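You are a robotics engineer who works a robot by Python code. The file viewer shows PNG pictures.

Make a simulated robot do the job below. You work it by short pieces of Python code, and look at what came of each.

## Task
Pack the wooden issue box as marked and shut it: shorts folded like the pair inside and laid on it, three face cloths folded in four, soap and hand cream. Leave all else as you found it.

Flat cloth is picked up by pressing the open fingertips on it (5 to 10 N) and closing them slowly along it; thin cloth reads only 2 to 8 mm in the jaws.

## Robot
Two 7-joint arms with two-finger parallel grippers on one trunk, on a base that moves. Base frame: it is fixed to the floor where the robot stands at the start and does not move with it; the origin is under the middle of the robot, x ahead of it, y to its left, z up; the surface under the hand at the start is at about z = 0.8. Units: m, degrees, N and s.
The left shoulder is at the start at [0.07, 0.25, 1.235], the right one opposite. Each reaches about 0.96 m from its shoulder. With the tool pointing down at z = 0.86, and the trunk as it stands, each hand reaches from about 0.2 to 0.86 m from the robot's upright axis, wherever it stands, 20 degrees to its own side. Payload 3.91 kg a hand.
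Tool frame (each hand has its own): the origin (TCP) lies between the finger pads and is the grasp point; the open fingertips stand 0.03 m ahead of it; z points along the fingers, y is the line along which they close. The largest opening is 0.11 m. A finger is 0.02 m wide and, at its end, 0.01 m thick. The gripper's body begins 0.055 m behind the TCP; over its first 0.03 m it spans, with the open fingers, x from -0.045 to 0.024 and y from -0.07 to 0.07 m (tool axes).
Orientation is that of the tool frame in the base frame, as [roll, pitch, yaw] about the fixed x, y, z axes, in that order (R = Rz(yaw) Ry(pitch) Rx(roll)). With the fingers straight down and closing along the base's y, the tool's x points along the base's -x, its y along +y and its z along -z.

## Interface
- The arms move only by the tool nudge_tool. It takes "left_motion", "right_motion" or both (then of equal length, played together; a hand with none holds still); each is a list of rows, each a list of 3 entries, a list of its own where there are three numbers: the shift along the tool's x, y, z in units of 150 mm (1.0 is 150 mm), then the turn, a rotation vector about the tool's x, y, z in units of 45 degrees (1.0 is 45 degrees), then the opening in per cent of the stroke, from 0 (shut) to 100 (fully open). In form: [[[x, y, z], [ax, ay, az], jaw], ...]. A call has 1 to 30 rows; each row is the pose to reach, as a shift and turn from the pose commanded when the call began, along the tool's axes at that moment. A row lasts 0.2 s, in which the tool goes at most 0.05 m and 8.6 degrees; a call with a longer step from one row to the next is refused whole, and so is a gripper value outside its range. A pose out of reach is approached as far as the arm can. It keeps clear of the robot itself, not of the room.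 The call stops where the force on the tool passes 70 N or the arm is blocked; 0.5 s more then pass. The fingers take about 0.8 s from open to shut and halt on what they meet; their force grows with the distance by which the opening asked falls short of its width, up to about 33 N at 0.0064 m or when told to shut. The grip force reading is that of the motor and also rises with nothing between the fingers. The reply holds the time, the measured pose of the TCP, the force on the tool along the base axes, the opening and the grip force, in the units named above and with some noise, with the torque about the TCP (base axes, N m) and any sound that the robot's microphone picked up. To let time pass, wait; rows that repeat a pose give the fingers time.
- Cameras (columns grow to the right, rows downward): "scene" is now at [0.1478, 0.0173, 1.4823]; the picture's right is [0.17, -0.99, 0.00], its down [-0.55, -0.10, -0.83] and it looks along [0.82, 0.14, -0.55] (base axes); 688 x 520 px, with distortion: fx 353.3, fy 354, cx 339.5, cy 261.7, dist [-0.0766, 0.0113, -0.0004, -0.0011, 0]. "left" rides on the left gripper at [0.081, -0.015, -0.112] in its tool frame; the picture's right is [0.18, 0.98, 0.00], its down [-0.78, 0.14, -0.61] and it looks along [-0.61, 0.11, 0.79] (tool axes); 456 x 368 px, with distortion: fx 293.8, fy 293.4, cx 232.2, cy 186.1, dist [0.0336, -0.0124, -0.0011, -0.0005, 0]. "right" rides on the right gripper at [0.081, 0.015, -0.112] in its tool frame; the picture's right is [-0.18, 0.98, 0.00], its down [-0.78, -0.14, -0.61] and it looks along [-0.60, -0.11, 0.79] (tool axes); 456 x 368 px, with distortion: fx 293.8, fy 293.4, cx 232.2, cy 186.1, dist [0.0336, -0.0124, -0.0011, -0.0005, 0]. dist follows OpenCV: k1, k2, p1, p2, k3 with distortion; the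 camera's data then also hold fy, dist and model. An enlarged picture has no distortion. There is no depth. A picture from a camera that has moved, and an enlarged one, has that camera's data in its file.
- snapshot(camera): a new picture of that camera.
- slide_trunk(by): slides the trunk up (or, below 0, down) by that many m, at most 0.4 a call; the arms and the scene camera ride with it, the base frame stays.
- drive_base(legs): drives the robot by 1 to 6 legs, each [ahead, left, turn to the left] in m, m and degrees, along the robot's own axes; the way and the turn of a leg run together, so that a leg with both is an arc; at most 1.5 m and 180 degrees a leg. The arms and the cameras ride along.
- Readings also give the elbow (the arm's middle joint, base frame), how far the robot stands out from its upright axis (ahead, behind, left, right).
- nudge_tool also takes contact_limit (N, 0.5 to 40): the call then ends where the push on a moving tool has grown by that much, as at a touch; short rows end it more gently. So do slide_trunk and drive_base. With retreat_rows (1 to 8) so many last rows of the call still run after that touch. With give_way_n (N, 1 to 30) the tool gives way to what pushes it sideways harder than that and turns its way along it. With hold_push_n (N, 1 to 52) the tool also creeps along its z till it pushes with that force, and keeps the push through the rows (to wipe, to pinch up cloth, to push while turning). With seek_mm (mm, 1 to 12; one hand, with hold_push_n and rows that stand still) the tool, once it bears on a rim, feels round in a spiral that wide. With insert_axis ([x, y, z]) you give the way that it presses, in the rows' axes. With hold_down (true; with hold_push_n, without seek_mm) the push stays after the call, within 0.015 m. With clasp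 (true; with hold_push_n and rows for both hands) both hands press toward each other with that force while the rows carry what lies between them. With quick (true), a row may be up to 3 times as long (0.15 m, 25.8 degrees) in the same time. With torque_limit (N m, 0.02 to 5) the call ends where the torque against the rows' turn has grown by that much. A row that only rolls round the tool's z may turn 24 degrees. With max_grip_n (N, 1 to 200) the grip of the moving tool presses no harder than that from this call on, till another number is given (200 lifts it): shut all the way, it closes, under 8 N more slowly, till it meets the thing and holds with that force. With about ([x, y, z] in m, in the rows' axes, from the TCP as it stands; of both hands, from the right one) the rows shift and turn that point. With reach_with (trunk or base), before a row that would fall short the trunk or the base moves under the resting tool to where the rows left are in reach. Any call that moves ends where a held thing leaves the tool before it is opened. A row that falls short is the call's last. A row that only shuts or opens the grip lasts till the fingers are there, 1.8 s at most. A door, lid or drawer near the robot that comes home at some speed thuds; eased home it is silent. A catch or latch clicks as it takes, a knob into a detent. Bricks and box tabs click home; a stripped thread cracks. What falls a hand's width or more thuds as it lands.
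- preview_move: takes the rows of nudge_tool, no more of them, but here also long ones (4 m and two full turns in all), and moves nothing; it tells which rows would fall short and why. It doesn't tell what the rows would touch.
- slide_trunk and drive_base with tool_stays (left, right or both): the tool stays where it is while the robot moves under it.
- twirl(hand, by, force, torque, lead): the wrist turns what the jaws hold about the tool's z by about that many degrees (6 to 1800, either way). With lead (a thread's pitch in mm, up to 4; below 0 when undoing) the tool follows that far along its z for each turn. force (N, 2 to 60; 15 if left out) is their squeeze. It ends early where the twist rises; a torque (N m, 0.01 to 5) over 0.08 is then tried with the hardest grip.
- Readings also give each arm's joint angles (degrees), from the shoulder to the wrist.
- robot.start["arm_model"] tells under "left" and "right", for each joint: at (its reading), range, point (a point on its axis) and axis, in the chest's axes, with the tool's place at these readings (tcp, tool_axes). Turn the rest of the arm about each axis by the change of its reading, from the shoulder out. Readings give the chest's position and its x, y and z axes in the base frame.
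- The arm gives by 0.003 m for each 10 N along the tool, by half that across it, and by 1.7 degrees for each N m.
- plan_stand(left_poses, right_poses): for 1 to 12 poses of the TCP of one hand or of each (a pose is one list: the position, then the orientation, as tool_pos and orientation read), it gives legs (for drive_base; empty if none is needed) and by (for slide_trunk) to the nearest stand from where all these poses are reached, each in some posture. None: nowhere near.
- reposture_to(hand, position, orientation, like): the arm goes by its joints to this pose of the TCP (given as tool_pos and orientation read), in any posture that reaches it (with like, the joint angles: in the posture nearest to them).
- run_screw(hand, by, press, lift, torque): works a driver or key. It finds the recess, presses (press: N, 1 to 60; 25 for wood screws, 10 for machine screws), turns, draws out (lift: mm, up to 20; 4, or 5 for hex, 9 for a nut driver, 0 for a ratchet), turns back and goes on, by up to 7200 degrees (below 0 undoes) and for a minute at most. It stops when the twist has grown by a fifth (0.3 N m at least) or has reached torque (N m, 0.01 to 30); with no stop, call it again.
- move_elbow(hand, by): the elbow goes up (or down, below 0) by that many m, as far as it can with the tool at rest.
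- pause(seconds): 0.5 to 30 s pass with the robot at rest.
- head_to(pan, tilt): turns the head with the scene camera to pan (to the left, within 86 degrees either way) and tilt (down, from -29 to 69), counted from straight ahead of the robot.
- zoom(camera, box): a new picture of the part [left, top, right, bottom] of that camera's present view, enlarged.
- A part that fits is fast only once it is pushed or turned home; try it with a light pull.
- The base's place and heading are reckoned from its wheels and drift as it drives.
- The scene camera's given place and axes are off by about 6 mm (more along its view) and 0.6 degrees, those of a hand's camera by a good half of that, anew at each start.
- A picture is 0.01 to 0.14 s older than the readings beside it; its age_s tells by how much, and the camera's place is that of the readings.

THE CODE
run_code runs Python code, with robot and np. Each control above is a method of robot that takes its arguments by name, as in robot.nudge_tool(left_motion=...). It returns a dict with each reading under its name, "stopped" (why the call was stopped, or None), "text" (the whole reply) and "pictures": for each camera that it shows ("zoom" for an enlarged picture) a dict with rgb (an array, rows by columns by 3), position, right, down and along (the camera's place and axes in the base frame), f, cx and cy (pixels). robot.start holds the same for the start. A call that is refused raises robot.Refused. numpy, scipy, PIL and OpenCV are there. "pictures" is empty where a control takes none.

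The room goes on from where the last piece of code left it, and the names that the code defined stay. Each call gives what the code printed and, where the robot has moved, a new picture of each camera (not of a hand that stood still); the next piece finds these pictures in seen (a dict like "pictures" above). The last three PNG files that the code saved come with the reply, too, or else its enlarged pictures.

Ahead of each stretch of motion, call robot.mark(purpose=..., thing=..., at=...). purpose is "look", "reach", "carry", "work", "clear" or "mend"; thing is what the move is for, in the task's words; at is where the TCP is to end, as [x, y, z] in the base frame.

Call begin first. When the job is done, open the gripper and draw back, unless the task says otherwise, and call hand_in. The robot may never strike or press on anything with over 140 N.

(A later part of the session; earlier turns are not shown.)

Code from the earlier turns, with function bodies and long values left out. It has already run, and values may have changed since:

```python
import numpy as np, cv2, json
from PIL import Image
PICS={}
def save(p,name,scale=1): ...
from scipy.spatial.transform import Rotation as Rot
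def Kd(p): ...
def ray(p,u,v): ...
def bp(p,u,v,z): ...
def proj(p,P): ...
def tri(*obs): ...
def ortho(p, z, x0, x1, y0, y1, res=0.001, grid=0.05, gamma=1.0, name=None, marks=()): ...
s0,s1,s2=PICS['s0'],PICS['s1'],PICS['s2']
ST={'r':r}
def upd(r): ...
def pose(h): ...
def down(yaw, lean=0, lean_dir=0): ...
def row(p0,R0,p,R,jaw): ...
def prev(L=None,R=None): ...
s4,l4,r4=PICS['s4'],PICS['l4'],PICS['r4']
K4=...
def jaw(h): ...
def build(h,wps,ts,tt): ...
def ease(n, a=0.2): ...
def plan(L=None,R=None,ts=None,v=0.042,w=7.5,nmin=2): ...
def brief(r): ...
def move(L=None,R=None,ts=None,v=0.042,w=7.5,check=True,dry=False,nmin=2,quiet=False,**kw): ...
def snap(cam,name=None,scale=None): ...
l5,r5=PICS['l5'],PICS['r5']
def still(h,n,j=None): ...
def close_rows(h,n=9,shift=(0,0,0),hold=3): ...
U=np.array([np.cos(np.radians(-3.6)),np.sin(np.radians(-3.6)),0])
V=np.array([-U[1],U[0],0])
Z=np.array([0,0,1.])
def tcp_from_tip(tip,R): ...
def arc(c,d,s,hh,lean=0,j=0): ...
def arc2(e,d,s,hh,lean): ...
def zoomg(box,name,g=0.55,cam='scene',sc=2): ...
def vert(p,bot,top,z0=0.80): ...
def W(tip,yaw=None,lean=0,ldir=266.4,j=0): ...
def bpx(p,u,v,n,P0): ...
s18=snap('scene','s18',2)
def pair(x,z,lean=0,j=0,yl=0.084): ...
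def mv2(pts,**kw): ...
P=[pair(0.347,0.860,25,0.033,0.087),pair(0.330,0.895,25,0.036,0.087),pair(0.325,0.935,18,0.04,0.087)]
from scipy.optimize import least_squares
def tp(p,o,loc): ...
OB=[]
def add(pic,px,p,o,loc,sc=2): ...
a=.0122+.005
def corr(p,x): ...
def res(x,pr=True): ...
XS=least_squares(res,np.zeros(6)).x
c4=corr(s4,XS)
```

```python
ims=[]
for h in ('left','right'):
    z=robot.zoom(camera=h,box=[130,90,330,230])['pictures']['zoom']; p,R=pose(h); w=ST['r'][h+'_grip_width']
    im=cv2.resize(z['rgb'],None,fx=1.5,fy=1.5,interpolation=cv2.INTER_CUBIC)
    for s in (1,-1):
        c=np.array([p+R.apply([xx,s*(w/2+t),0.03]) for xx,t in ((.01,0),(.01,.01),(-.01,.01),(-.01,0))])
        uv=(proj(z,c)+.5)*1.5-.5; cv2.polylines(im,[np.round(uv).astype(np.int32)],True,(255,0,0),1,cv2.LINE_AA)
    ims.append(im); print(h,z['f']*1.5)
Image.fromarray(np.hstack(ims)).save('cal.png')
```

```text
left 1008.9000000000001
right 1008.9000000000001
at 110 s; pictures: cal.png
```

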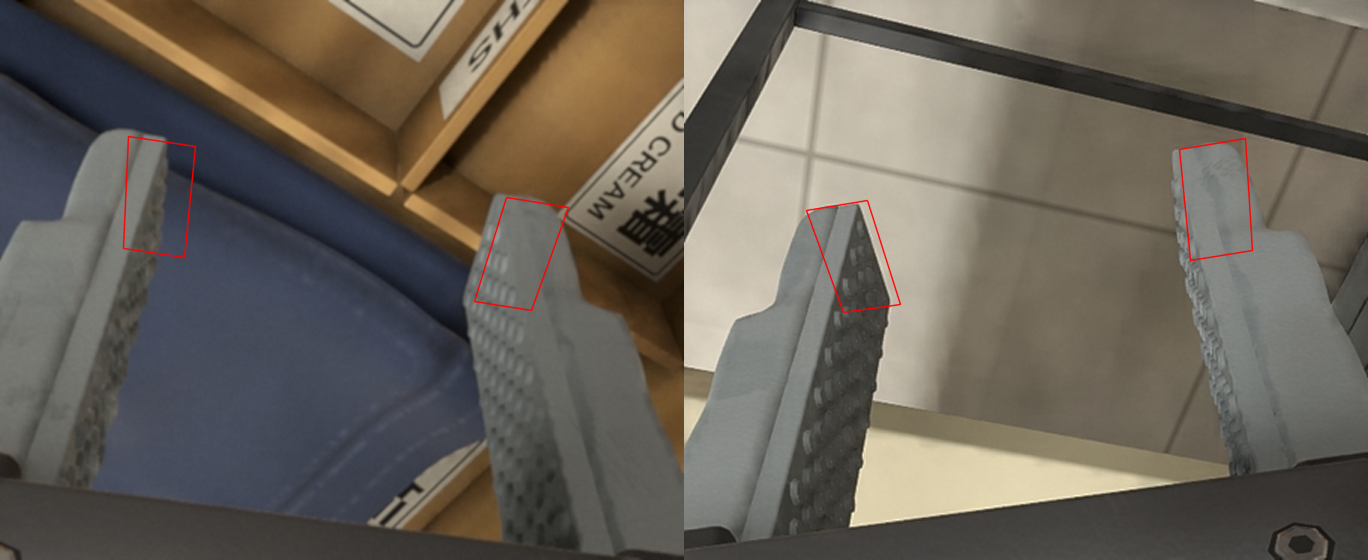

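```python
XH={'left':np.array([-0.001,0.005,0,0.0023,0.0005,0]),'right':np.array([0.001,0.002,0,0.001,-0.0003,0]),'scene':XS}
def snapc(cam,name=None,scale=None):
    p=corr(robot.snapshot(camera=cam)['pictures'][cam],XH[cam])
    if name:
        PICS[name]=p
        if scale: save(p,name,scale)
    return p
def zoomc(box,name=None,g=0.8,cam='scene',sc=2):
    z=corr(robot.zoom(camera=cam,box=[int(b) for b in box])['pictures']['zoom'],XH[cam])
    if name:
        PICS[name]=z; im=Image.fromarray((255*(z['rgb']/255.)**g).astype(np.uint8)); im.resize((int(im.width*sc),int(im.height*sc)),Image.LANCZOS).save(name+'.png')
    return z
def zoomat(P,rad,name=None,cam='scene',**kw):
    p=snapc(cam); P=np.array(P,float); uv=proj(p,[P+[a*rad,b*rad,0] for a in (-1,1) for b in (-1,1)])
    H,Wd=p['rgb'].shape[:2]
    return zoomc([max(0,uv[:,0].min()),max(0,uv[:,1].min()),min(Wd,uv[:,0].max()),min(H,uv[:,1].max())],name,cam=cam,**kw)
HUE={'teal':(80,100),'orange':(3,17),'purple':(122,155)}
def mask(im,col,smin=70):
    hsv=cv2.cvtColor(im,cv2.COLOR_RGB2HSV); lo,hi=HUE[col]
    m=((hsv[...,0]>=lo)&(hsv[...,0]<=hi)&(hsv[...,1]>smin)&(hsv[...,2]>25)).astype(np.uint8)
    return cv2.morphologyEx(m,cv2.MORPH_OPEN,np.ones((3,3),np.uint8))
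def rect(p,col,z,x0,x1,y0,y1,smin=70):
    im=ortho(p,z,x0,x1,y0,y1,res=0.001,grid=0); m=mask(im,col,smin)
    n,lab,st,ce=cv2.connectedComponentsWithStats(m); i=1+np.argmax(st[1:,4]); pts=np.argwhere(lab==i)
    XY=np.stack([x1-(pts[:,0]+.5)*.001,y1-(pts[:,1]+.5)*.001],1); c=XY.mean(0)
    cs=[XY[np.argmax(XY@np.array(d))] for d in ((1,1),(1,-1),(-1,-1),(-1,1))]
    return c,np.array(cs),len(pts)*1e-6
robot.mark(purpose="reach",thing="teal face cloth",at=[0.49,1.37,0.835])
r=upd(robot.drive_base(legs=[[0.045,1.245,0]])); brief(r)
s23=snapc('scene','s23',2); snapc('left','l23');snapc('right','r23')
ortho(s23,0.804,0.25,1.05,0.9,1.8,res=0.001,grid=0.05,name='o23')
```

```text
t=116.4 stopped=None
 left p=[0.5259, 1.5249, 1.0604] o=[-180.0, -0.1, 110.9] F=[0.6, 0.2, -0.6] w=0.049 g=0.2 q=[104.2, 58.2, -103.9, 124.9, 94.9, -84.3, -1.3]
 right p=[0.4917, 1.0648, 1.0606] o=[179.8, 0.4, 110.6] F=[-0.5, -0.3, -0.1] w=0.049 g=0.1 q=[111.4, 50.9, -112.1, 127.5, -82.9, 78.0, -39.6]
 base [0.0501, 1.2927, -2.2] chest z 1.2362
at 116 s; pictures: scene, right, left, s23.png, o23.png
```

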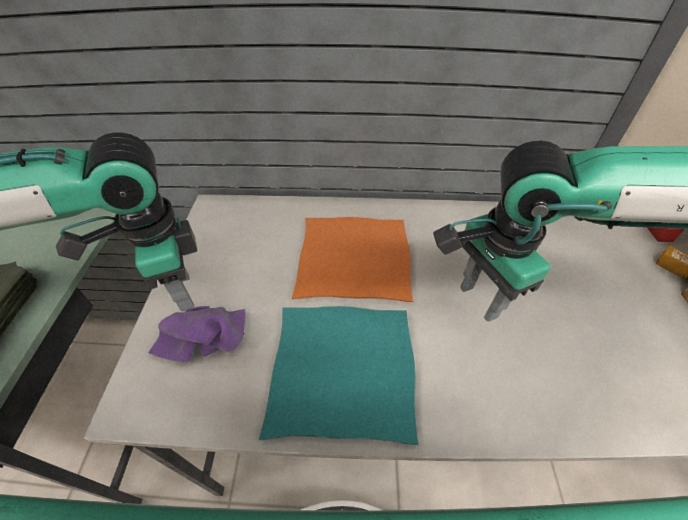

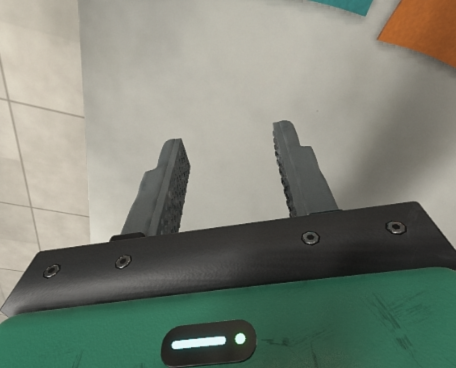

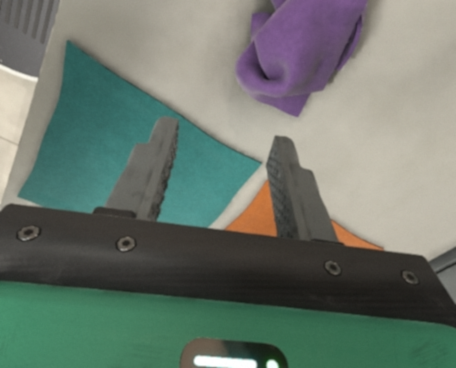

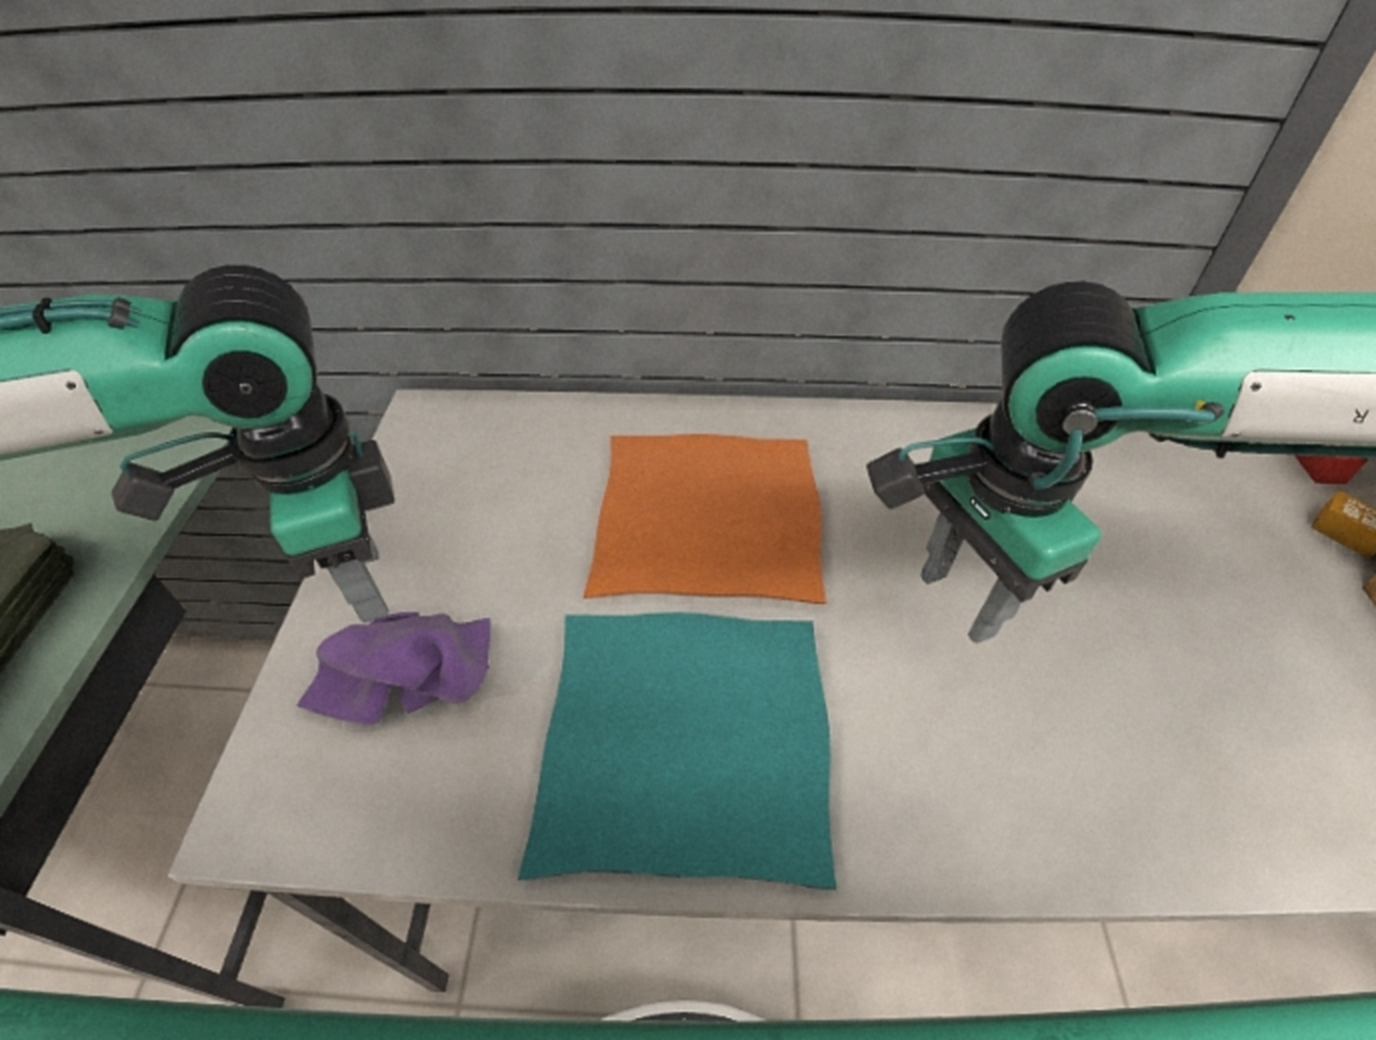

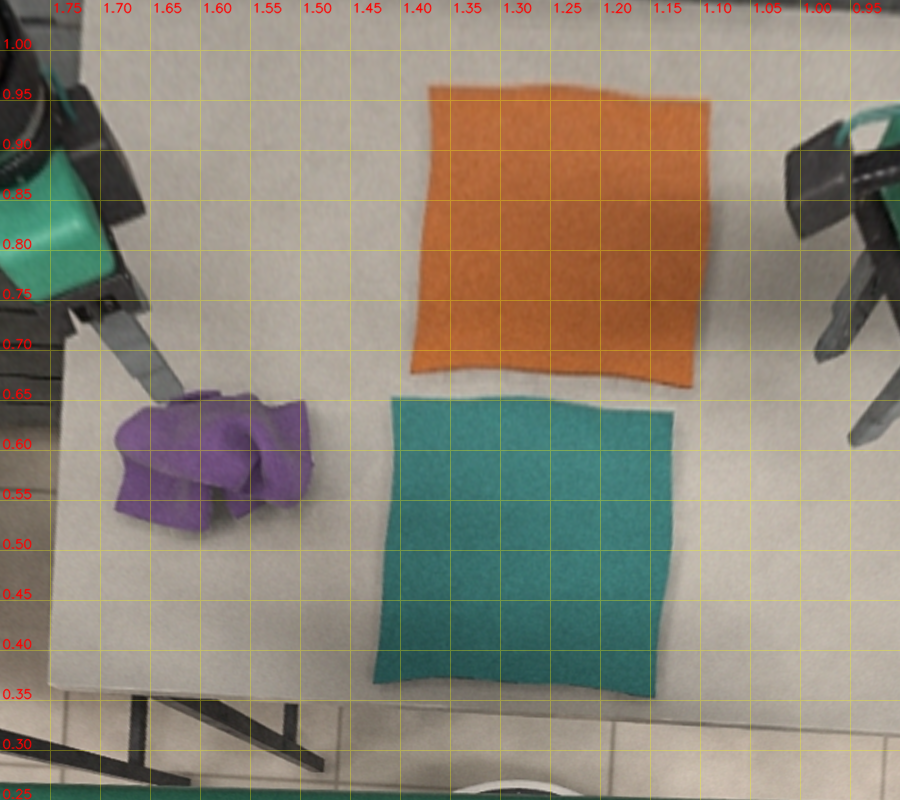

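```python
c,cs,A=rect(s23,'teal',0.804,0.3,0.66,1.0,1.5); print(c,cs,A)
l23=PICS['l23']; print([bp(l23,*q,0.804) for q in ((68,40),(262,162),(19,196))], bp(PICS['r23'],366,16,0.804))
def frame(cs):
    vv=(cs[0]-cs[1])+(cs[3]-cs[2]); uu=(cs[0]-cs[3])+(cs[1]-cs[2])
    a=(np.degrees(np.arctan2(vv[1],vv[0]))-90+np.degrees(np.arctan2(uu[1],uu[0])))/2
    return a,np.array([np.cos(np.radians(a)),np.sin(np.radians(a)),0]),np.array([-np.sin(np.radians(a)),np.cos(np.radians(a)),0])
a,Uc,Vc=frame(cs); print(a)
C=np.array([*cs.mean(0),0]); C[0]+=0.002
def two(C,Vc,z,yaw,j=0,lean=0,half=0.095):
    return W(C+Vc*half+Z*z,yaw=yaw,j=j,lean=lean,ldir=yaw+90),W(C-Vc*half+Z*z,yaw=yaw,j=j,lean=lean,ldir=yaw+90)
P=[two(C,Vc,0.93,90+a+4,0.05,half=0.115),two(C,Vc,0.88,90+a,0.05)]
r=move(L=[x for x,y in P],R=[y for x,y in P])
l24=snapc('left','l24');r24=snapc('right','r24')
Image.fromarray(np.hstack([ortho(q,0.804,0.3,0.72,1.05,1.5,res=0.001,grid=0.05,marks=[C+Vc*.095,C-Vc*.095]) for q in (l24,r24,s23)])).save('o24.png')
```

```text
[0.5062 1.2733] [[0.6505 1.4055]
 [0.6355 1.1295]
 [0.3555 1.1455]
 [0.3685 1.4245]] 0.078189
[array([0.3695, 1.4351, 0.804 ]), array([0.6513, 1.4142, 0.804 ]), array([0.3551, 1.158 , 0.804 ])] [0.6322 1.1189 0.804 ]
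-3.2258946285105585
t=118.1 stopped=None
 left p=[0.5093, 1.37, 0.91] o=[179.9, -0.2, 86.7] F=[0.3, 0.0, -0.1] w=0.049 g=0.1 q=[88.3, 32.3, -110.3, 118.0, 78.0, -72.3, -3.1]
 right p=[0.4993, 1.1804, 0.9098] o=[179.9, 0.1, 87.1] F=[0.1, -0.5, 0.2] w=0.049 g=0.1 q=[94.4, 28.9, -117.3, 118.0, -99.1, 66.1, 0.8]
 base [0.0502, 1.2924, -2.2] chest z 1.2362
 left joints allow a turn about the tool's z of: [170.0, -180.0] | right joints allow a turn about the tool's z of: [170.0, -170.0]
at 118 s; pictures: scene, right, left, o24.png
```

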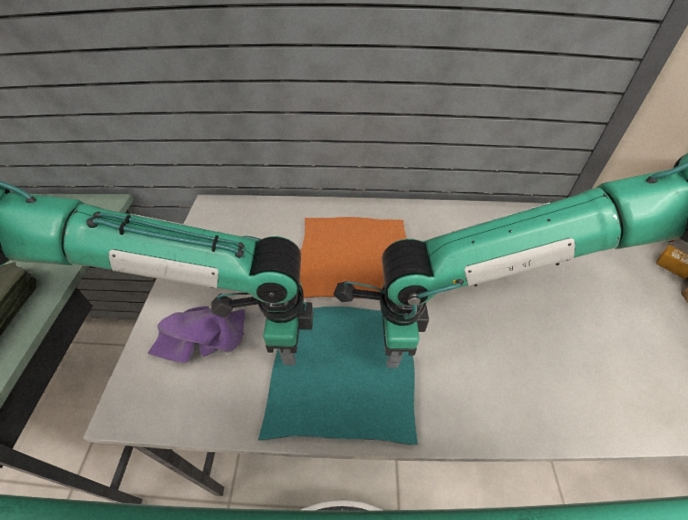

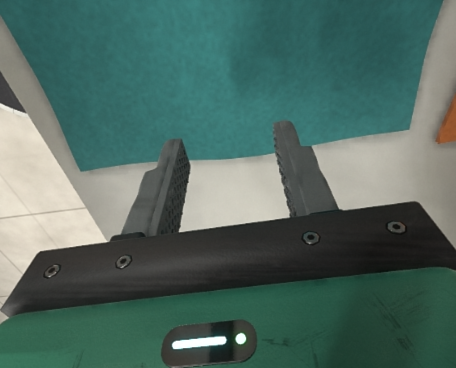

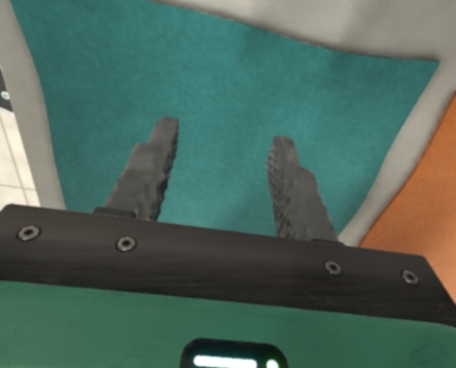

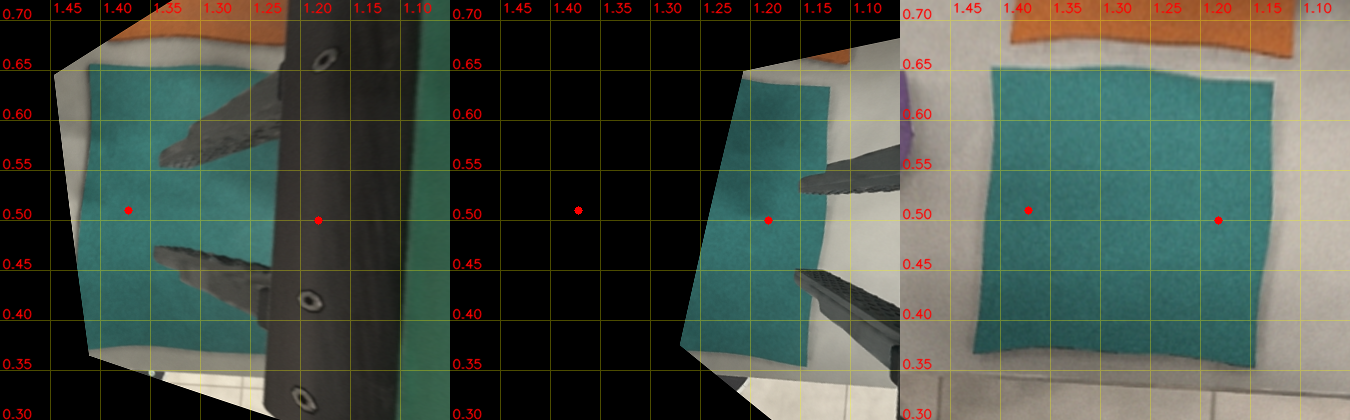

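```python
def pinch(hands,F=7,nstill=6,nclose=8,shift=None):
    kw={h+'_motion':still(h,nstill)+close_rows(h,n=nclose,shift=(shift or {}).get(h,(0,0,0)),hold=3) for h in hands}
    r=upd(robot.nudge_tool(**kw,hold_push_n=F))
    for h in hands: ST['jaw_'+h]=0.0
    brief(r); return r
Y1=90+a
gL=np.array([0.513,1.373]); gR=np.array([0.499,1.177])
r=move(L=[W([*gL,0.812],yaw=Y1,j=0.05)],R=[W([*gR,0.812],yaw=Y1,j=0.05)],v=0.025,quiet=True,check=False)
r=pinch(['left','right'])
snapc('left','l25');snapc('right','r25')
robot.mark(purpose="work",thing="teal face cloth (fold in half)",at=[0.45,0.74,0.85])
r=move(L=[W([gL[0],gL[1]-0.002,0.975],yaw=Y1)],R=[W([gR[0],gR[1]+0.002,0.975],yaw=Y1)],v=0.03)
z=zoomat([0.5,1.275,0.88],0.2,'z25')
```

```text
t=129.7 stopped=None
 left p=[0.5134, 1.3725, 0.8331] o=[179.9, 0.0, 86.9] F=[1.3, 0.6, 7.3] w=0.0059 g=7.0 q=[81.3, 30.6, -114.0, 111.9, 70.9, -67.0, -3.9]
 right p=[0.4993, 1.1775, 0.8347] o=[-179.9, -0.2, 86.7] F=[0.7, -0.1, 7.2] w=0.0042 g=33.5 q=[86.6, 27.5, -120.5, 112.6, -106.7, 61.8, 1.2]
 base [0.0502, 1.2924, -2.2] chest z 1.2365
 left joints allow a turn about the tool's z of: [170.0, -210.0] | right joints allow a turn about the tool's z of: [180.0, -180.0]
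t=131.8 stopped=None
 left p=[0.5135, 1.3724, 1.0029] o=[-179.8, 0.2, 86.5] F=[-0.1, -0.3, -0.8] w=0.0053 g=5.7 q=[95.9, 34.7, -103.6, 120.9, 88.9, -78.5, -5.5]
 right p=[0.4995, 1.1787, 1.0028] o=[-179.8, -0.2, 86.5] F=[0.0, 0.0, -0.4] w=0.0042 g=32.8 q=[101.8, 32.0, -110.1, 121.4, -88.4, 72.9, -1.4]
 base [0.0502, 1.2924, -2.2] chest z 1.2367
 left joints allow a turn about the tool's z of: [160.0, -170.0] | right joints allow a turn about the tool's z of: [170.0, -170.0]
at 132 s; pictures: scene, right, left, z25.png
```

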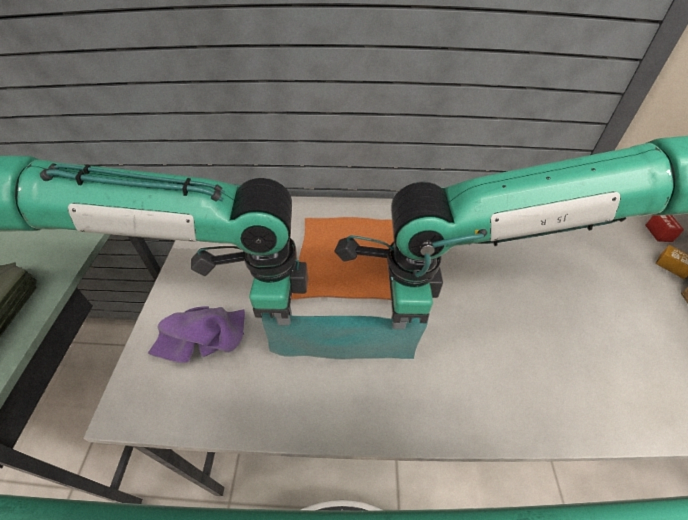

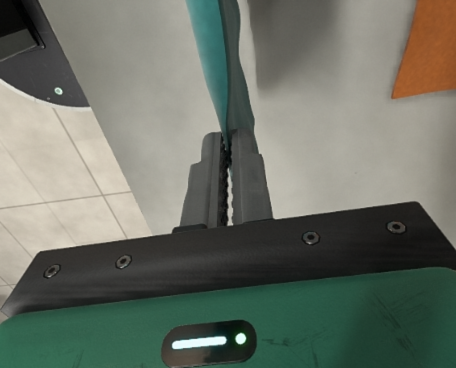

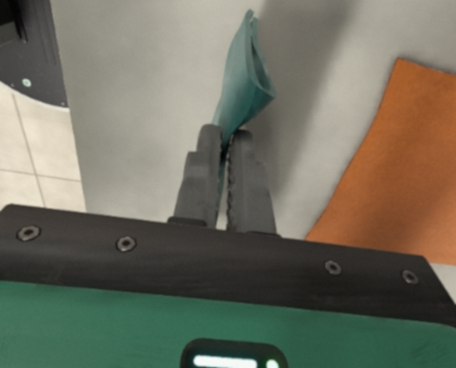

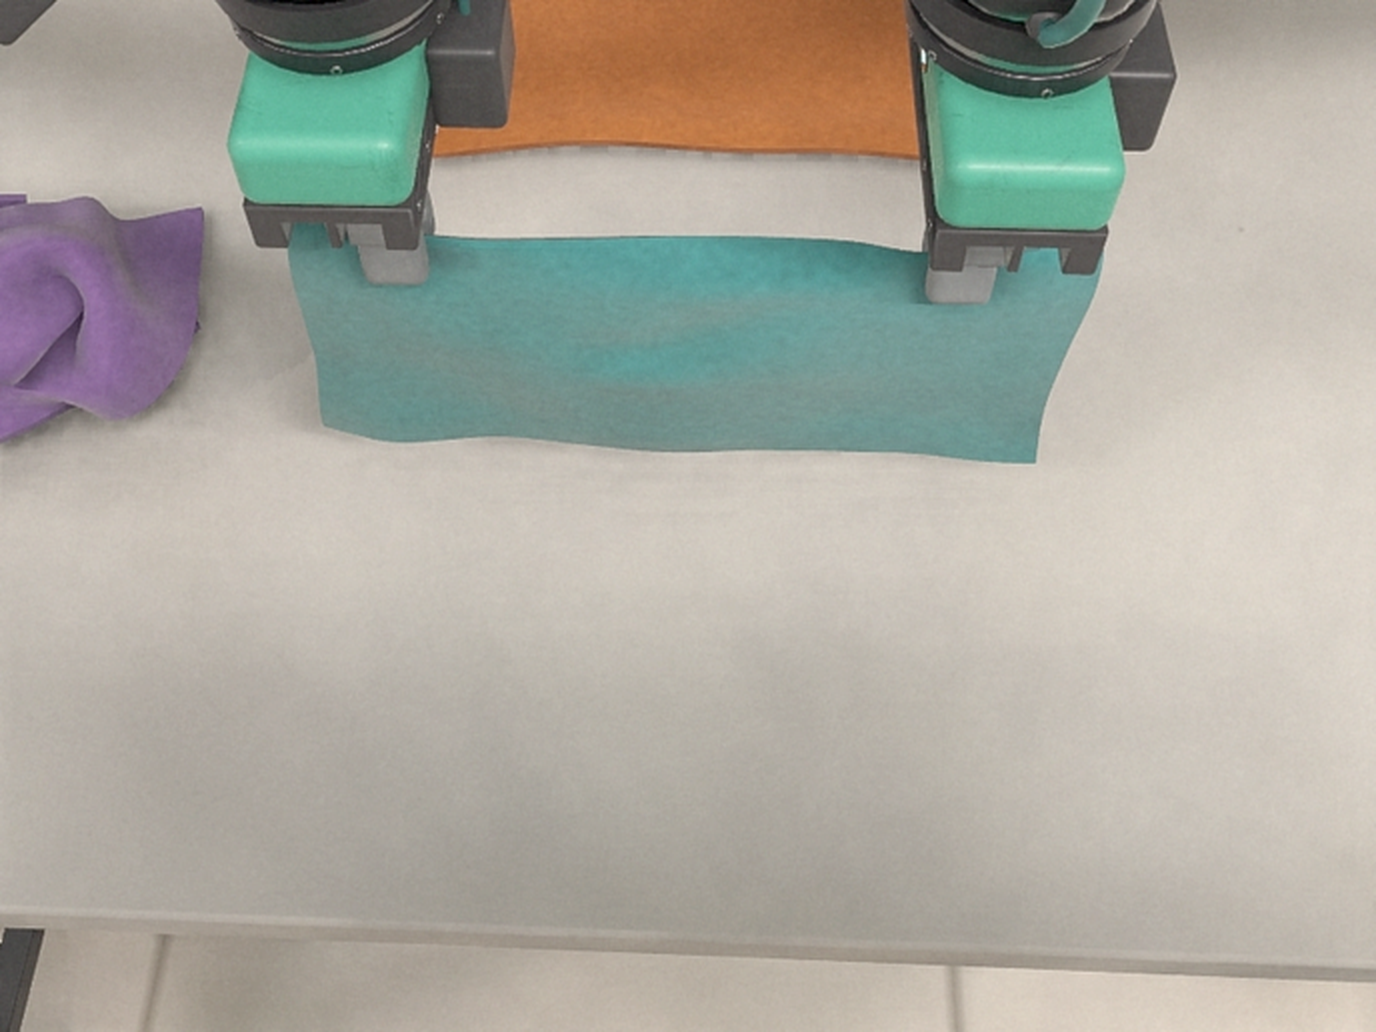

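```python
r=upd(robot.drive_base(legs=[[-0.025,-0.62,-0.7]])); brief(r)
def tips(h):
    p,R=pose(h); return p+R.apply([0,0,0.03])
def lay2(xs,half=None,end_lean=30,**kw):
    a,b=tips('left'),tips('right'); half=np.linalg.norm((a-b)[:2])/2 if half is None else half
    C=(a+b)/2; C[2]=0
    P=[two(C+U*du,V,z,86.4,0,l,half) for du,z,l in xs]
    return move(L=[x for x,y in P],R=[y for x,y in P],**kw)
r=lay2([(0.065,0.955,0),(0.075,0.928,0),(0.045,0.90,8),(0.0,0.86,20),(-0.04,0.828,33),(-0.056,0.818,38)],v=0.02)
z=zoomat([0.47,0.66,0.81],0.2,'z26'); snapc('left','l26',2);snapc('right','r26',2)
```

```text
t=136.7 stopped=None
 left p=[0.4603, 0.7419, 1.0021] o=[-179.8, 0.3, 86.6] F=[-0.2, -0.3, -0.7] w=0.0053 g=5.6 q=[95.9, 34.6, -103.6, 120.9, 88.8, -78.5, -5.4]
 right p=[0.4461, 0.5487, 1.0027] o=[-179.8, 0.2, 86.6] F=[0.4, 0.1, 0.4] w=0.0042 g=32.3 q=[101.9, 31.9, -110.2, 121.4, -88.4, 73.1, -1.3]
 base [-0.0045, 0.6559, -2.1] chest z 1.237
t=141.1 stopped=None
 left p=[0.3846, 0.7459, 0.8422] o=[142.1, -0.1, 86.4] F=[-0.1, 0.2, -0.6] w=0.0053 g=5.6 q=[72.7, 27.5, -125.4, 133.1, 13.7, -91.3, 31.3]
 right p=[0.3725, 0.5523, 0.8416] o=[141.9, -0.1, 86.6] F=[0.2, 0.0, 0.3] w=0.0042 g=34.0 q=[78.4, 19.9, -131.2, 132.3, -161.3, 92.1, 42.2]
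 base [-0.0044, 0.6558, -2.1] chest z 1.2374
 left joints allow a turn about the tool's z of: [230.0, -250.0] | right joints allow a turn about the tool's z of: [140.0, -230.0]
at 141 s; pictures: scene, right, left, z26.png, l26.png, r26.png
```

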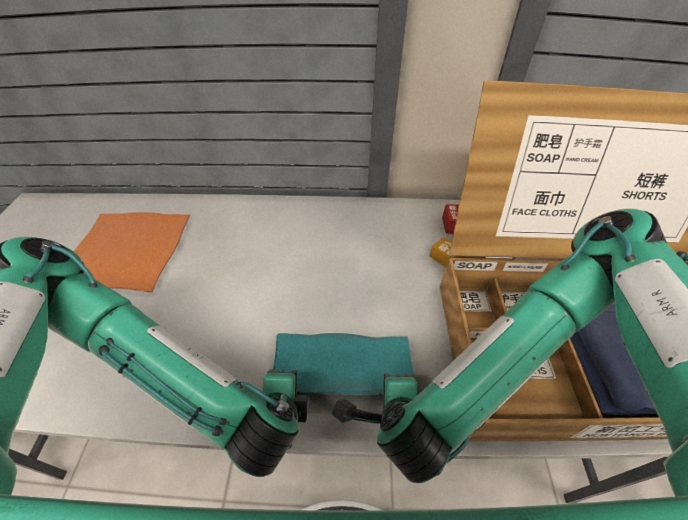

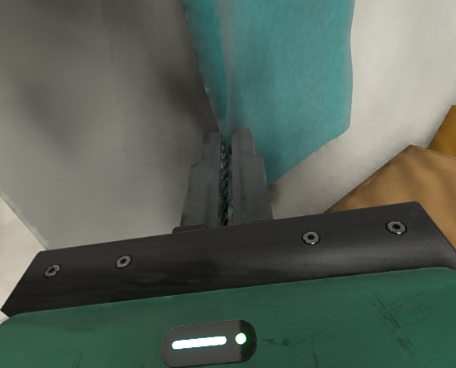

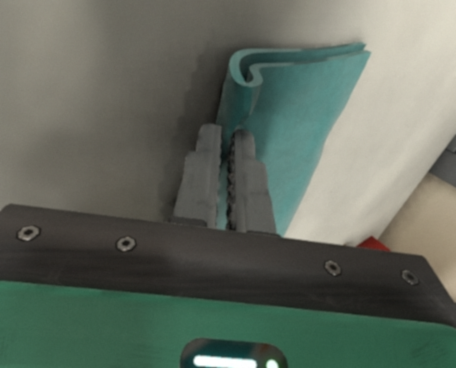

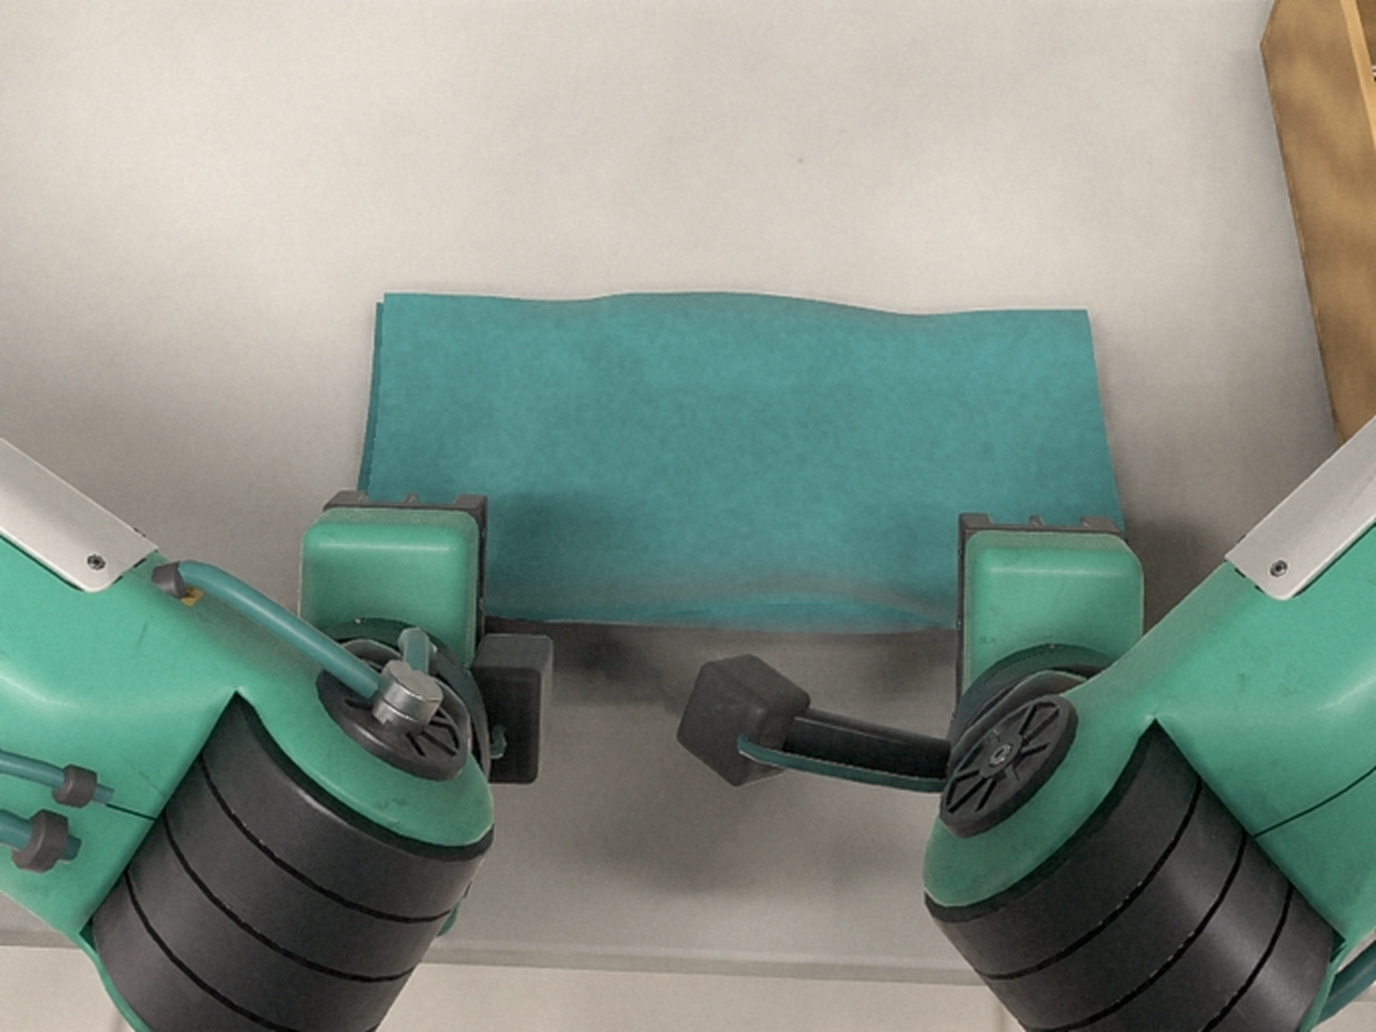

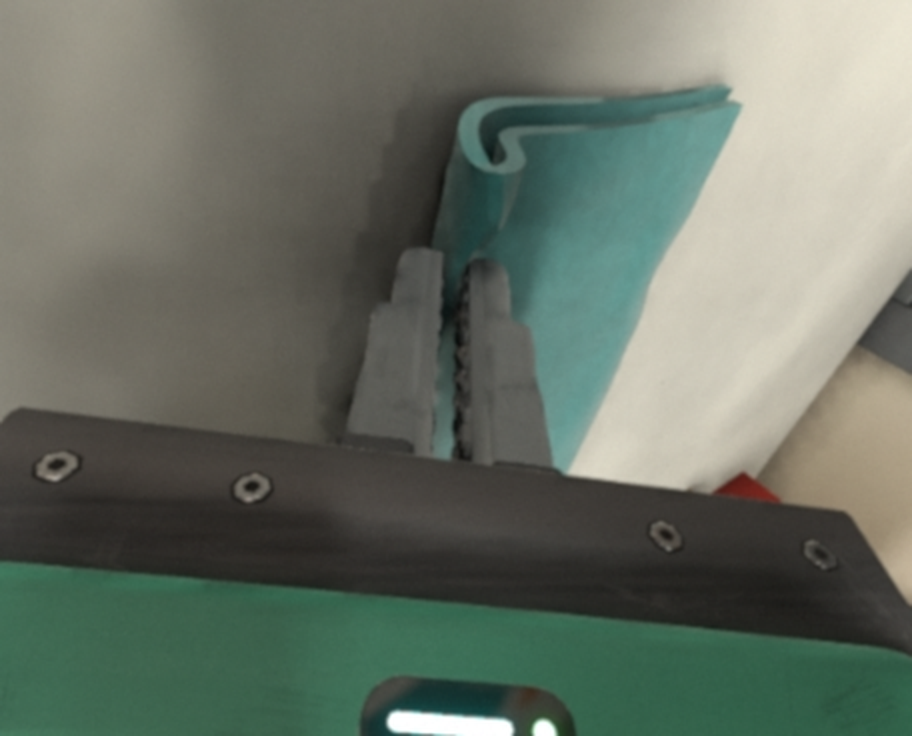

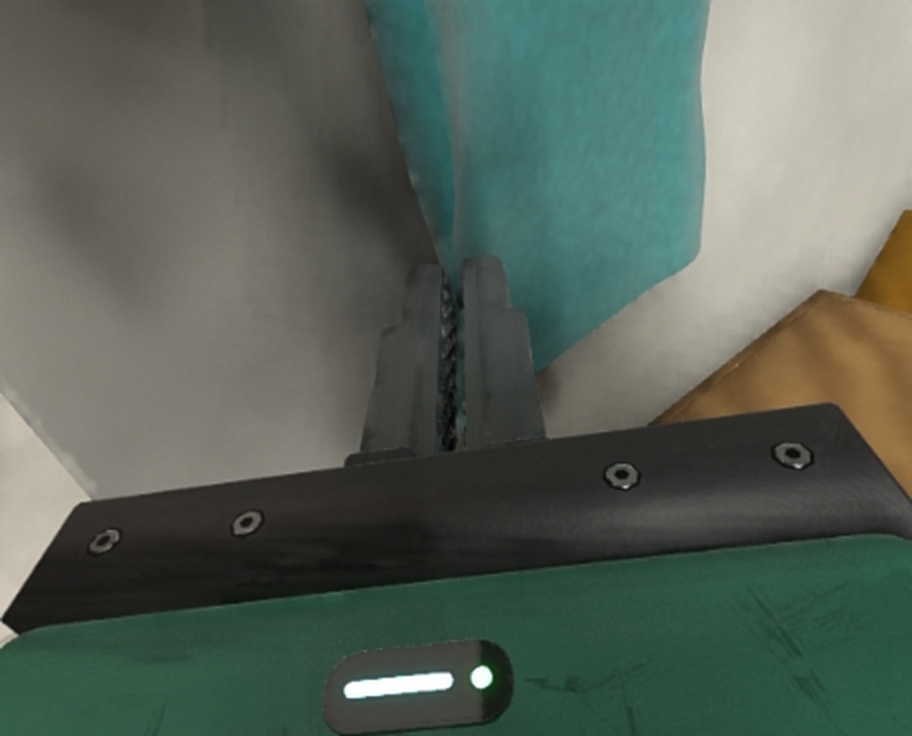

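```python
def release_to_mid(lean=38):
    a,b=tips('left'),tips('right'); ax=-U*np.sin(np.radians(lean))+Z*np.cos(np.radians(lean))
    mid=(a+b)/2+U*0.05; mid[2]=0
    Lw=[W(a+Z*0.006-U*0.004,86.4,lean,176.4,0.026),W(a+Z*0.012+ax*0.035,86.4,lean-4,176.4,0.035),W(a+Z*0.10+V*0.05+U*0.01,86.4,15,176.4,0.05),W(a+Z*0.18+V*0.13+U*0.07,86.4,0,176.4,0.05)]
    Rw=[W(b+Z*0.006-U*0.004,86.4,lean,176.4,0.026),W(b+Z*0.012+ax*0.035,86.4,lean-4,176.4,0.035),W(b+Z*0.09+U*0.02+V*0.02,125,15,176.4,0.05),W(mid+Z*0.915,176.4,0,176.4,0.055)]
    return move(L=Lw,R=Rw,ts=[3,5.5,11.5,19],nmin=18)
robot.mark(purpose="reach",thing="teal face cloth (middle of the doubled strip)",at=[0.45,0.645,0.838])
r=release_to_mid()
s27=snapc('scene','s27'); r27=snapc('right','r27'); l27=snapc('left','l27')
Image.fromarray(np.hstack([ortho(q,0.81,0.3,0.62,0.44,0.86,res=0.001,grid=0.05) for q in (l27,r27,s27)])).save('o27.png')
ortho(s27,0.86,0.22,0.7,0.05,0.55,res=0.0007,grid=0.05,name='o27b')
```

```text
t=146.6 stopped=None
 left p=[0.4806, 0.8696, 1.0284] o=[179.8, 0.3, 86.2] F=[0.0, 0.4, -0.3] w=0.0501 g=0.1 q=[101.4, 53.9, -106.4, 123.5, 91.5, -80.0, -23.1]
 right p=[0.4479, 0.6444, 0.9445] o=[-179.9, -0.1, 175.9] F=[0.1, -0.3, -0.2] w=0.0538 g=0.1 q=[103.2, 12.6, -119.8, 111.9, -87.3, 60.6, -83.0]
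 base [-0.0044, 0.6558, -2.1] chest z 1.2371
 left joints allow a turn about the tool's z of: [140.0, -190.0] | right joints allow a turn about the tool's z of: [270.0, -80.0]
at 147 s; pictures: scene, right, left, o27.png, o27b.png
```

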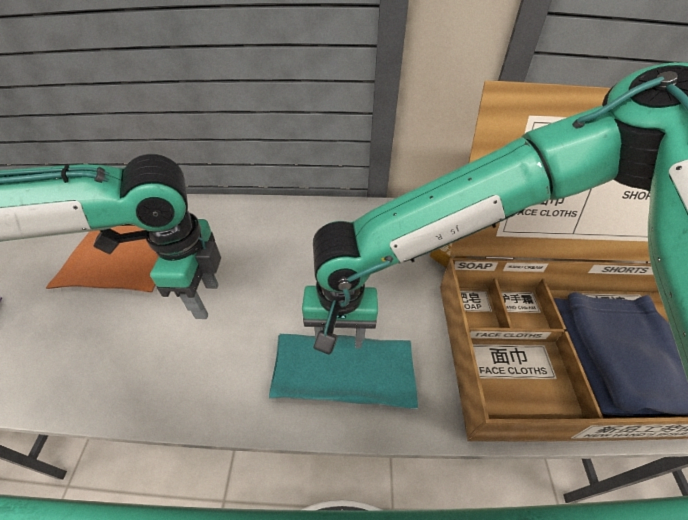

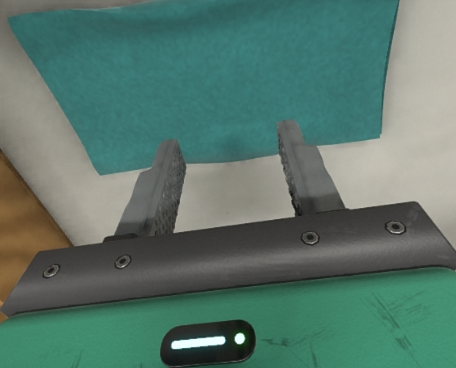

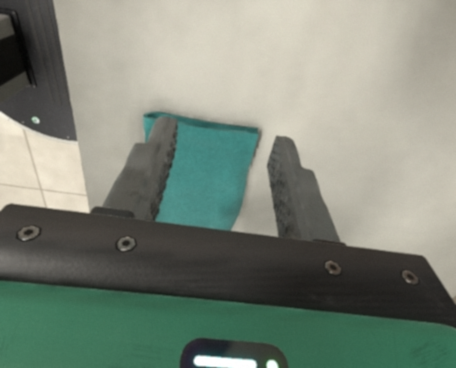

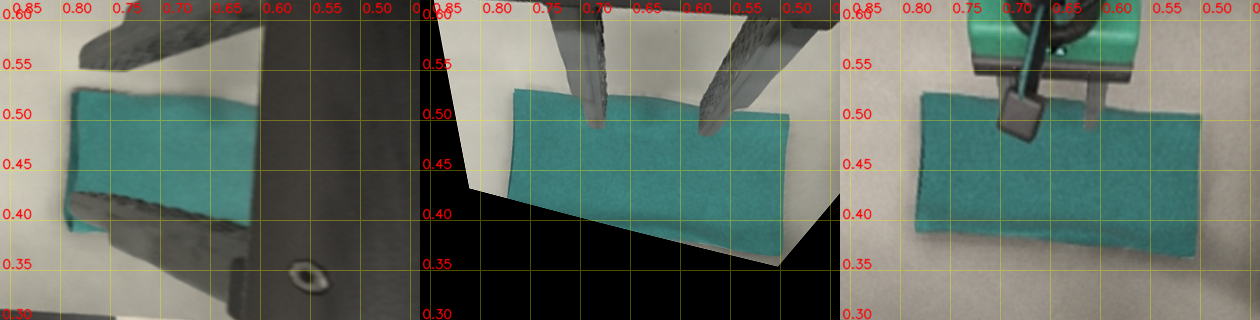

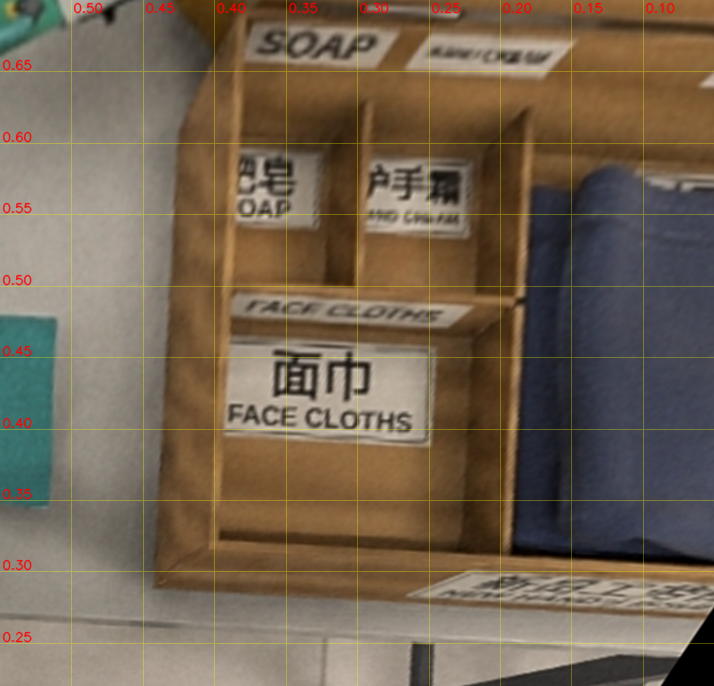

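```python
c4z=corr(PICS['z4'],XS); c2=corr(s2,XS); c18=corr(s18,XS)
FL2=bp(c4z,168/1.5,641/1.5,0.9); FR2=bp(c2,463,392,0.9); BL2=bp(c4z,446/1.5,66/1.5,0.9)
print(FL2,FR2,BL2,np.degrees(np.arctan2(*(FL2-FR2)[1::-1]))-90,np.linalg.norm(FL2-FR2),np.linalg.norm(FL2-BL2))
def tobox(P,FL): d=P-FL; return np.array([d@U,-d@V,P[2]])
FL27=bp(s27,487.5,418,0.9); print('FL27',FL27, bp(s27,468,441,0.8))
for zz in (0.84,0.85,0.86):
    print(zz,'junction',tobox(bp(c4z,800/1.5,341/1.5,zz),FL2),tobox(bp(s27,567,331.5,zz),FL27),'T',tobox(bp(c4z,602/1.5,322/1.5,zz),FL2),tobox(bp(s27,508,326.5,zz),FL27),'divL',tobox(bp(c4z,408/1.5,316/1.5,zz),FL2))
print('floor BL',tobox(bp(c4z,512/1.5,172/1.5,0.807),FL2))
print('shorts top',tri((PICS['z22'],750/2,395/2),(corr(PICS['s18'],np.zeros(6)),365,286)))
```

```text
[0.2946 0.4206 0.9   ] [ 0.2666 -0.1867  0.9   ] [0.648  0.4032 0.9   ] -2.6408478140143643 0.6079603894520348 0.35389532061337253
FL27 [0.3102 0.4153 0.9   ] [0.3026 0.4208 0.8   ]
0.84 junction [0.212  0.2338 0.84  ] [0.2012 0.2348 0.84  ] T [0.2157 0.1153 0.84  ] [0.2105 0.1094 0.84  ] divL [ 0.2109 -0.0001  0.84  ]
0.85 junction [0.2063 0.237  0.85  ] [0.1949 0.2275 0.85  ] T [0.2099 0.1204 0.85  ] [0.2041 0.1041 0.85  ] divL [0.2052 0.0069 0.85  ]
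0.86 junction [0.2006 0.2402 0.86  ] [0.1887 0.2202 0.86  ] T [0.2042 0.1255 0.86  ] [0.1978 0.0988 0.86  ] divL [0.1995 0.0138 0.86  ]
floor BL [0.3454 0.0027 0.807 ]
shorts top (array([0.0225, 0.0145, 1.5331]), [0.00030536243701590284, 0.00030536243701588593])
at 147 s; pictures: none, as the robot has not moved
```

```python
g=np.array([0.448,0.633]); Y2=175.6
r=move(R=[W([*g,0.85],yaw=Y2,j=0.056),W([*g,0.816],yaw=Y2,j=0.056)],v=0.03,quiet=True,check=False)
def close_rows(h,n=9,shift=(0,0,0),hold=3):
    j0=jaw(h); R0=pose(h)[1]; s=R0.inv().apply(np.array(shift,float)); s[2]=0
    rows=[[list(map(float,s*(i+1)/n/0.15)),[0,0,0],float(j0*(1-(i+1)/n)/0.11*100)] for i in range(n)]
    return rows+[rows[-1]]*hold
r=pinch(['right'],F=8,nstill=5,nclose=6)
snapc('right','r28',2)
robot.mark(purpose="carry",thing="teal face cloth (folded in four)",at=[0.40,0.24,0.855])
r=move(R=[W([*g,0.93],yaw=Y2),W([0.44,0.61,1.02],yaw=176),W([0.425,0.53,1.05],yaw=176.6)],v=0.03)
z=zoomat([0.43,0.52,0.98],0.13,'z28')
```

```text
t=151.3 stopped=None
 left p=[0.4803, 0.8696, 1.0285] o=[179.8, 0.3, 86.2] F=[0.0, 0.4, -0.2] w=0.0501 g=0.0 q=[101.4, 53.9, -106.4, 123.4, 91.5, -80.0, -23.1]
 right p=[0.4479, 0.6334, 0.8377] o=[180.0, 0.0, 175.8] F=[0.0, -1.1, 9.1] w=0.009 g=31.6 q=[92.6, 11.0, -126.3, 106.2, -98.6, 54.9, -80.8]
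 base [-0.0044, 0.6558, -2.1] chest z 1.2375
 right joints allow a turn about the tool's z of: [260.0, -90.0]
t=154.6 stopped=None
 left p=[0.4807, 0.8692, 1.0284] o=[179.9, 0.3, 86.2] F=[0.3, 0.4, 0.0] w=0.0501 g=0.0 q=[101.5, 53.9, -106.3, 123.4, 91.6, -80.1, -23.2]
 right p=[0.4245, 0.5287, 1.0767] o=[-179.9, -0.2, 176.4] F=[0.2, -0.1, -0.4] w=0.0084 g=29.6 q=[117.0, 34.5, -114.0, 126.2, -76.1, 71.2, -93.9]
 base [-0.0044, 0.6558, -2.1] chest z 1.2367
 right joints allow a turn about the tool's z of: [280.0, -80.0]
at 155 s; pictures: scene, right, r28.png, z28.png
```

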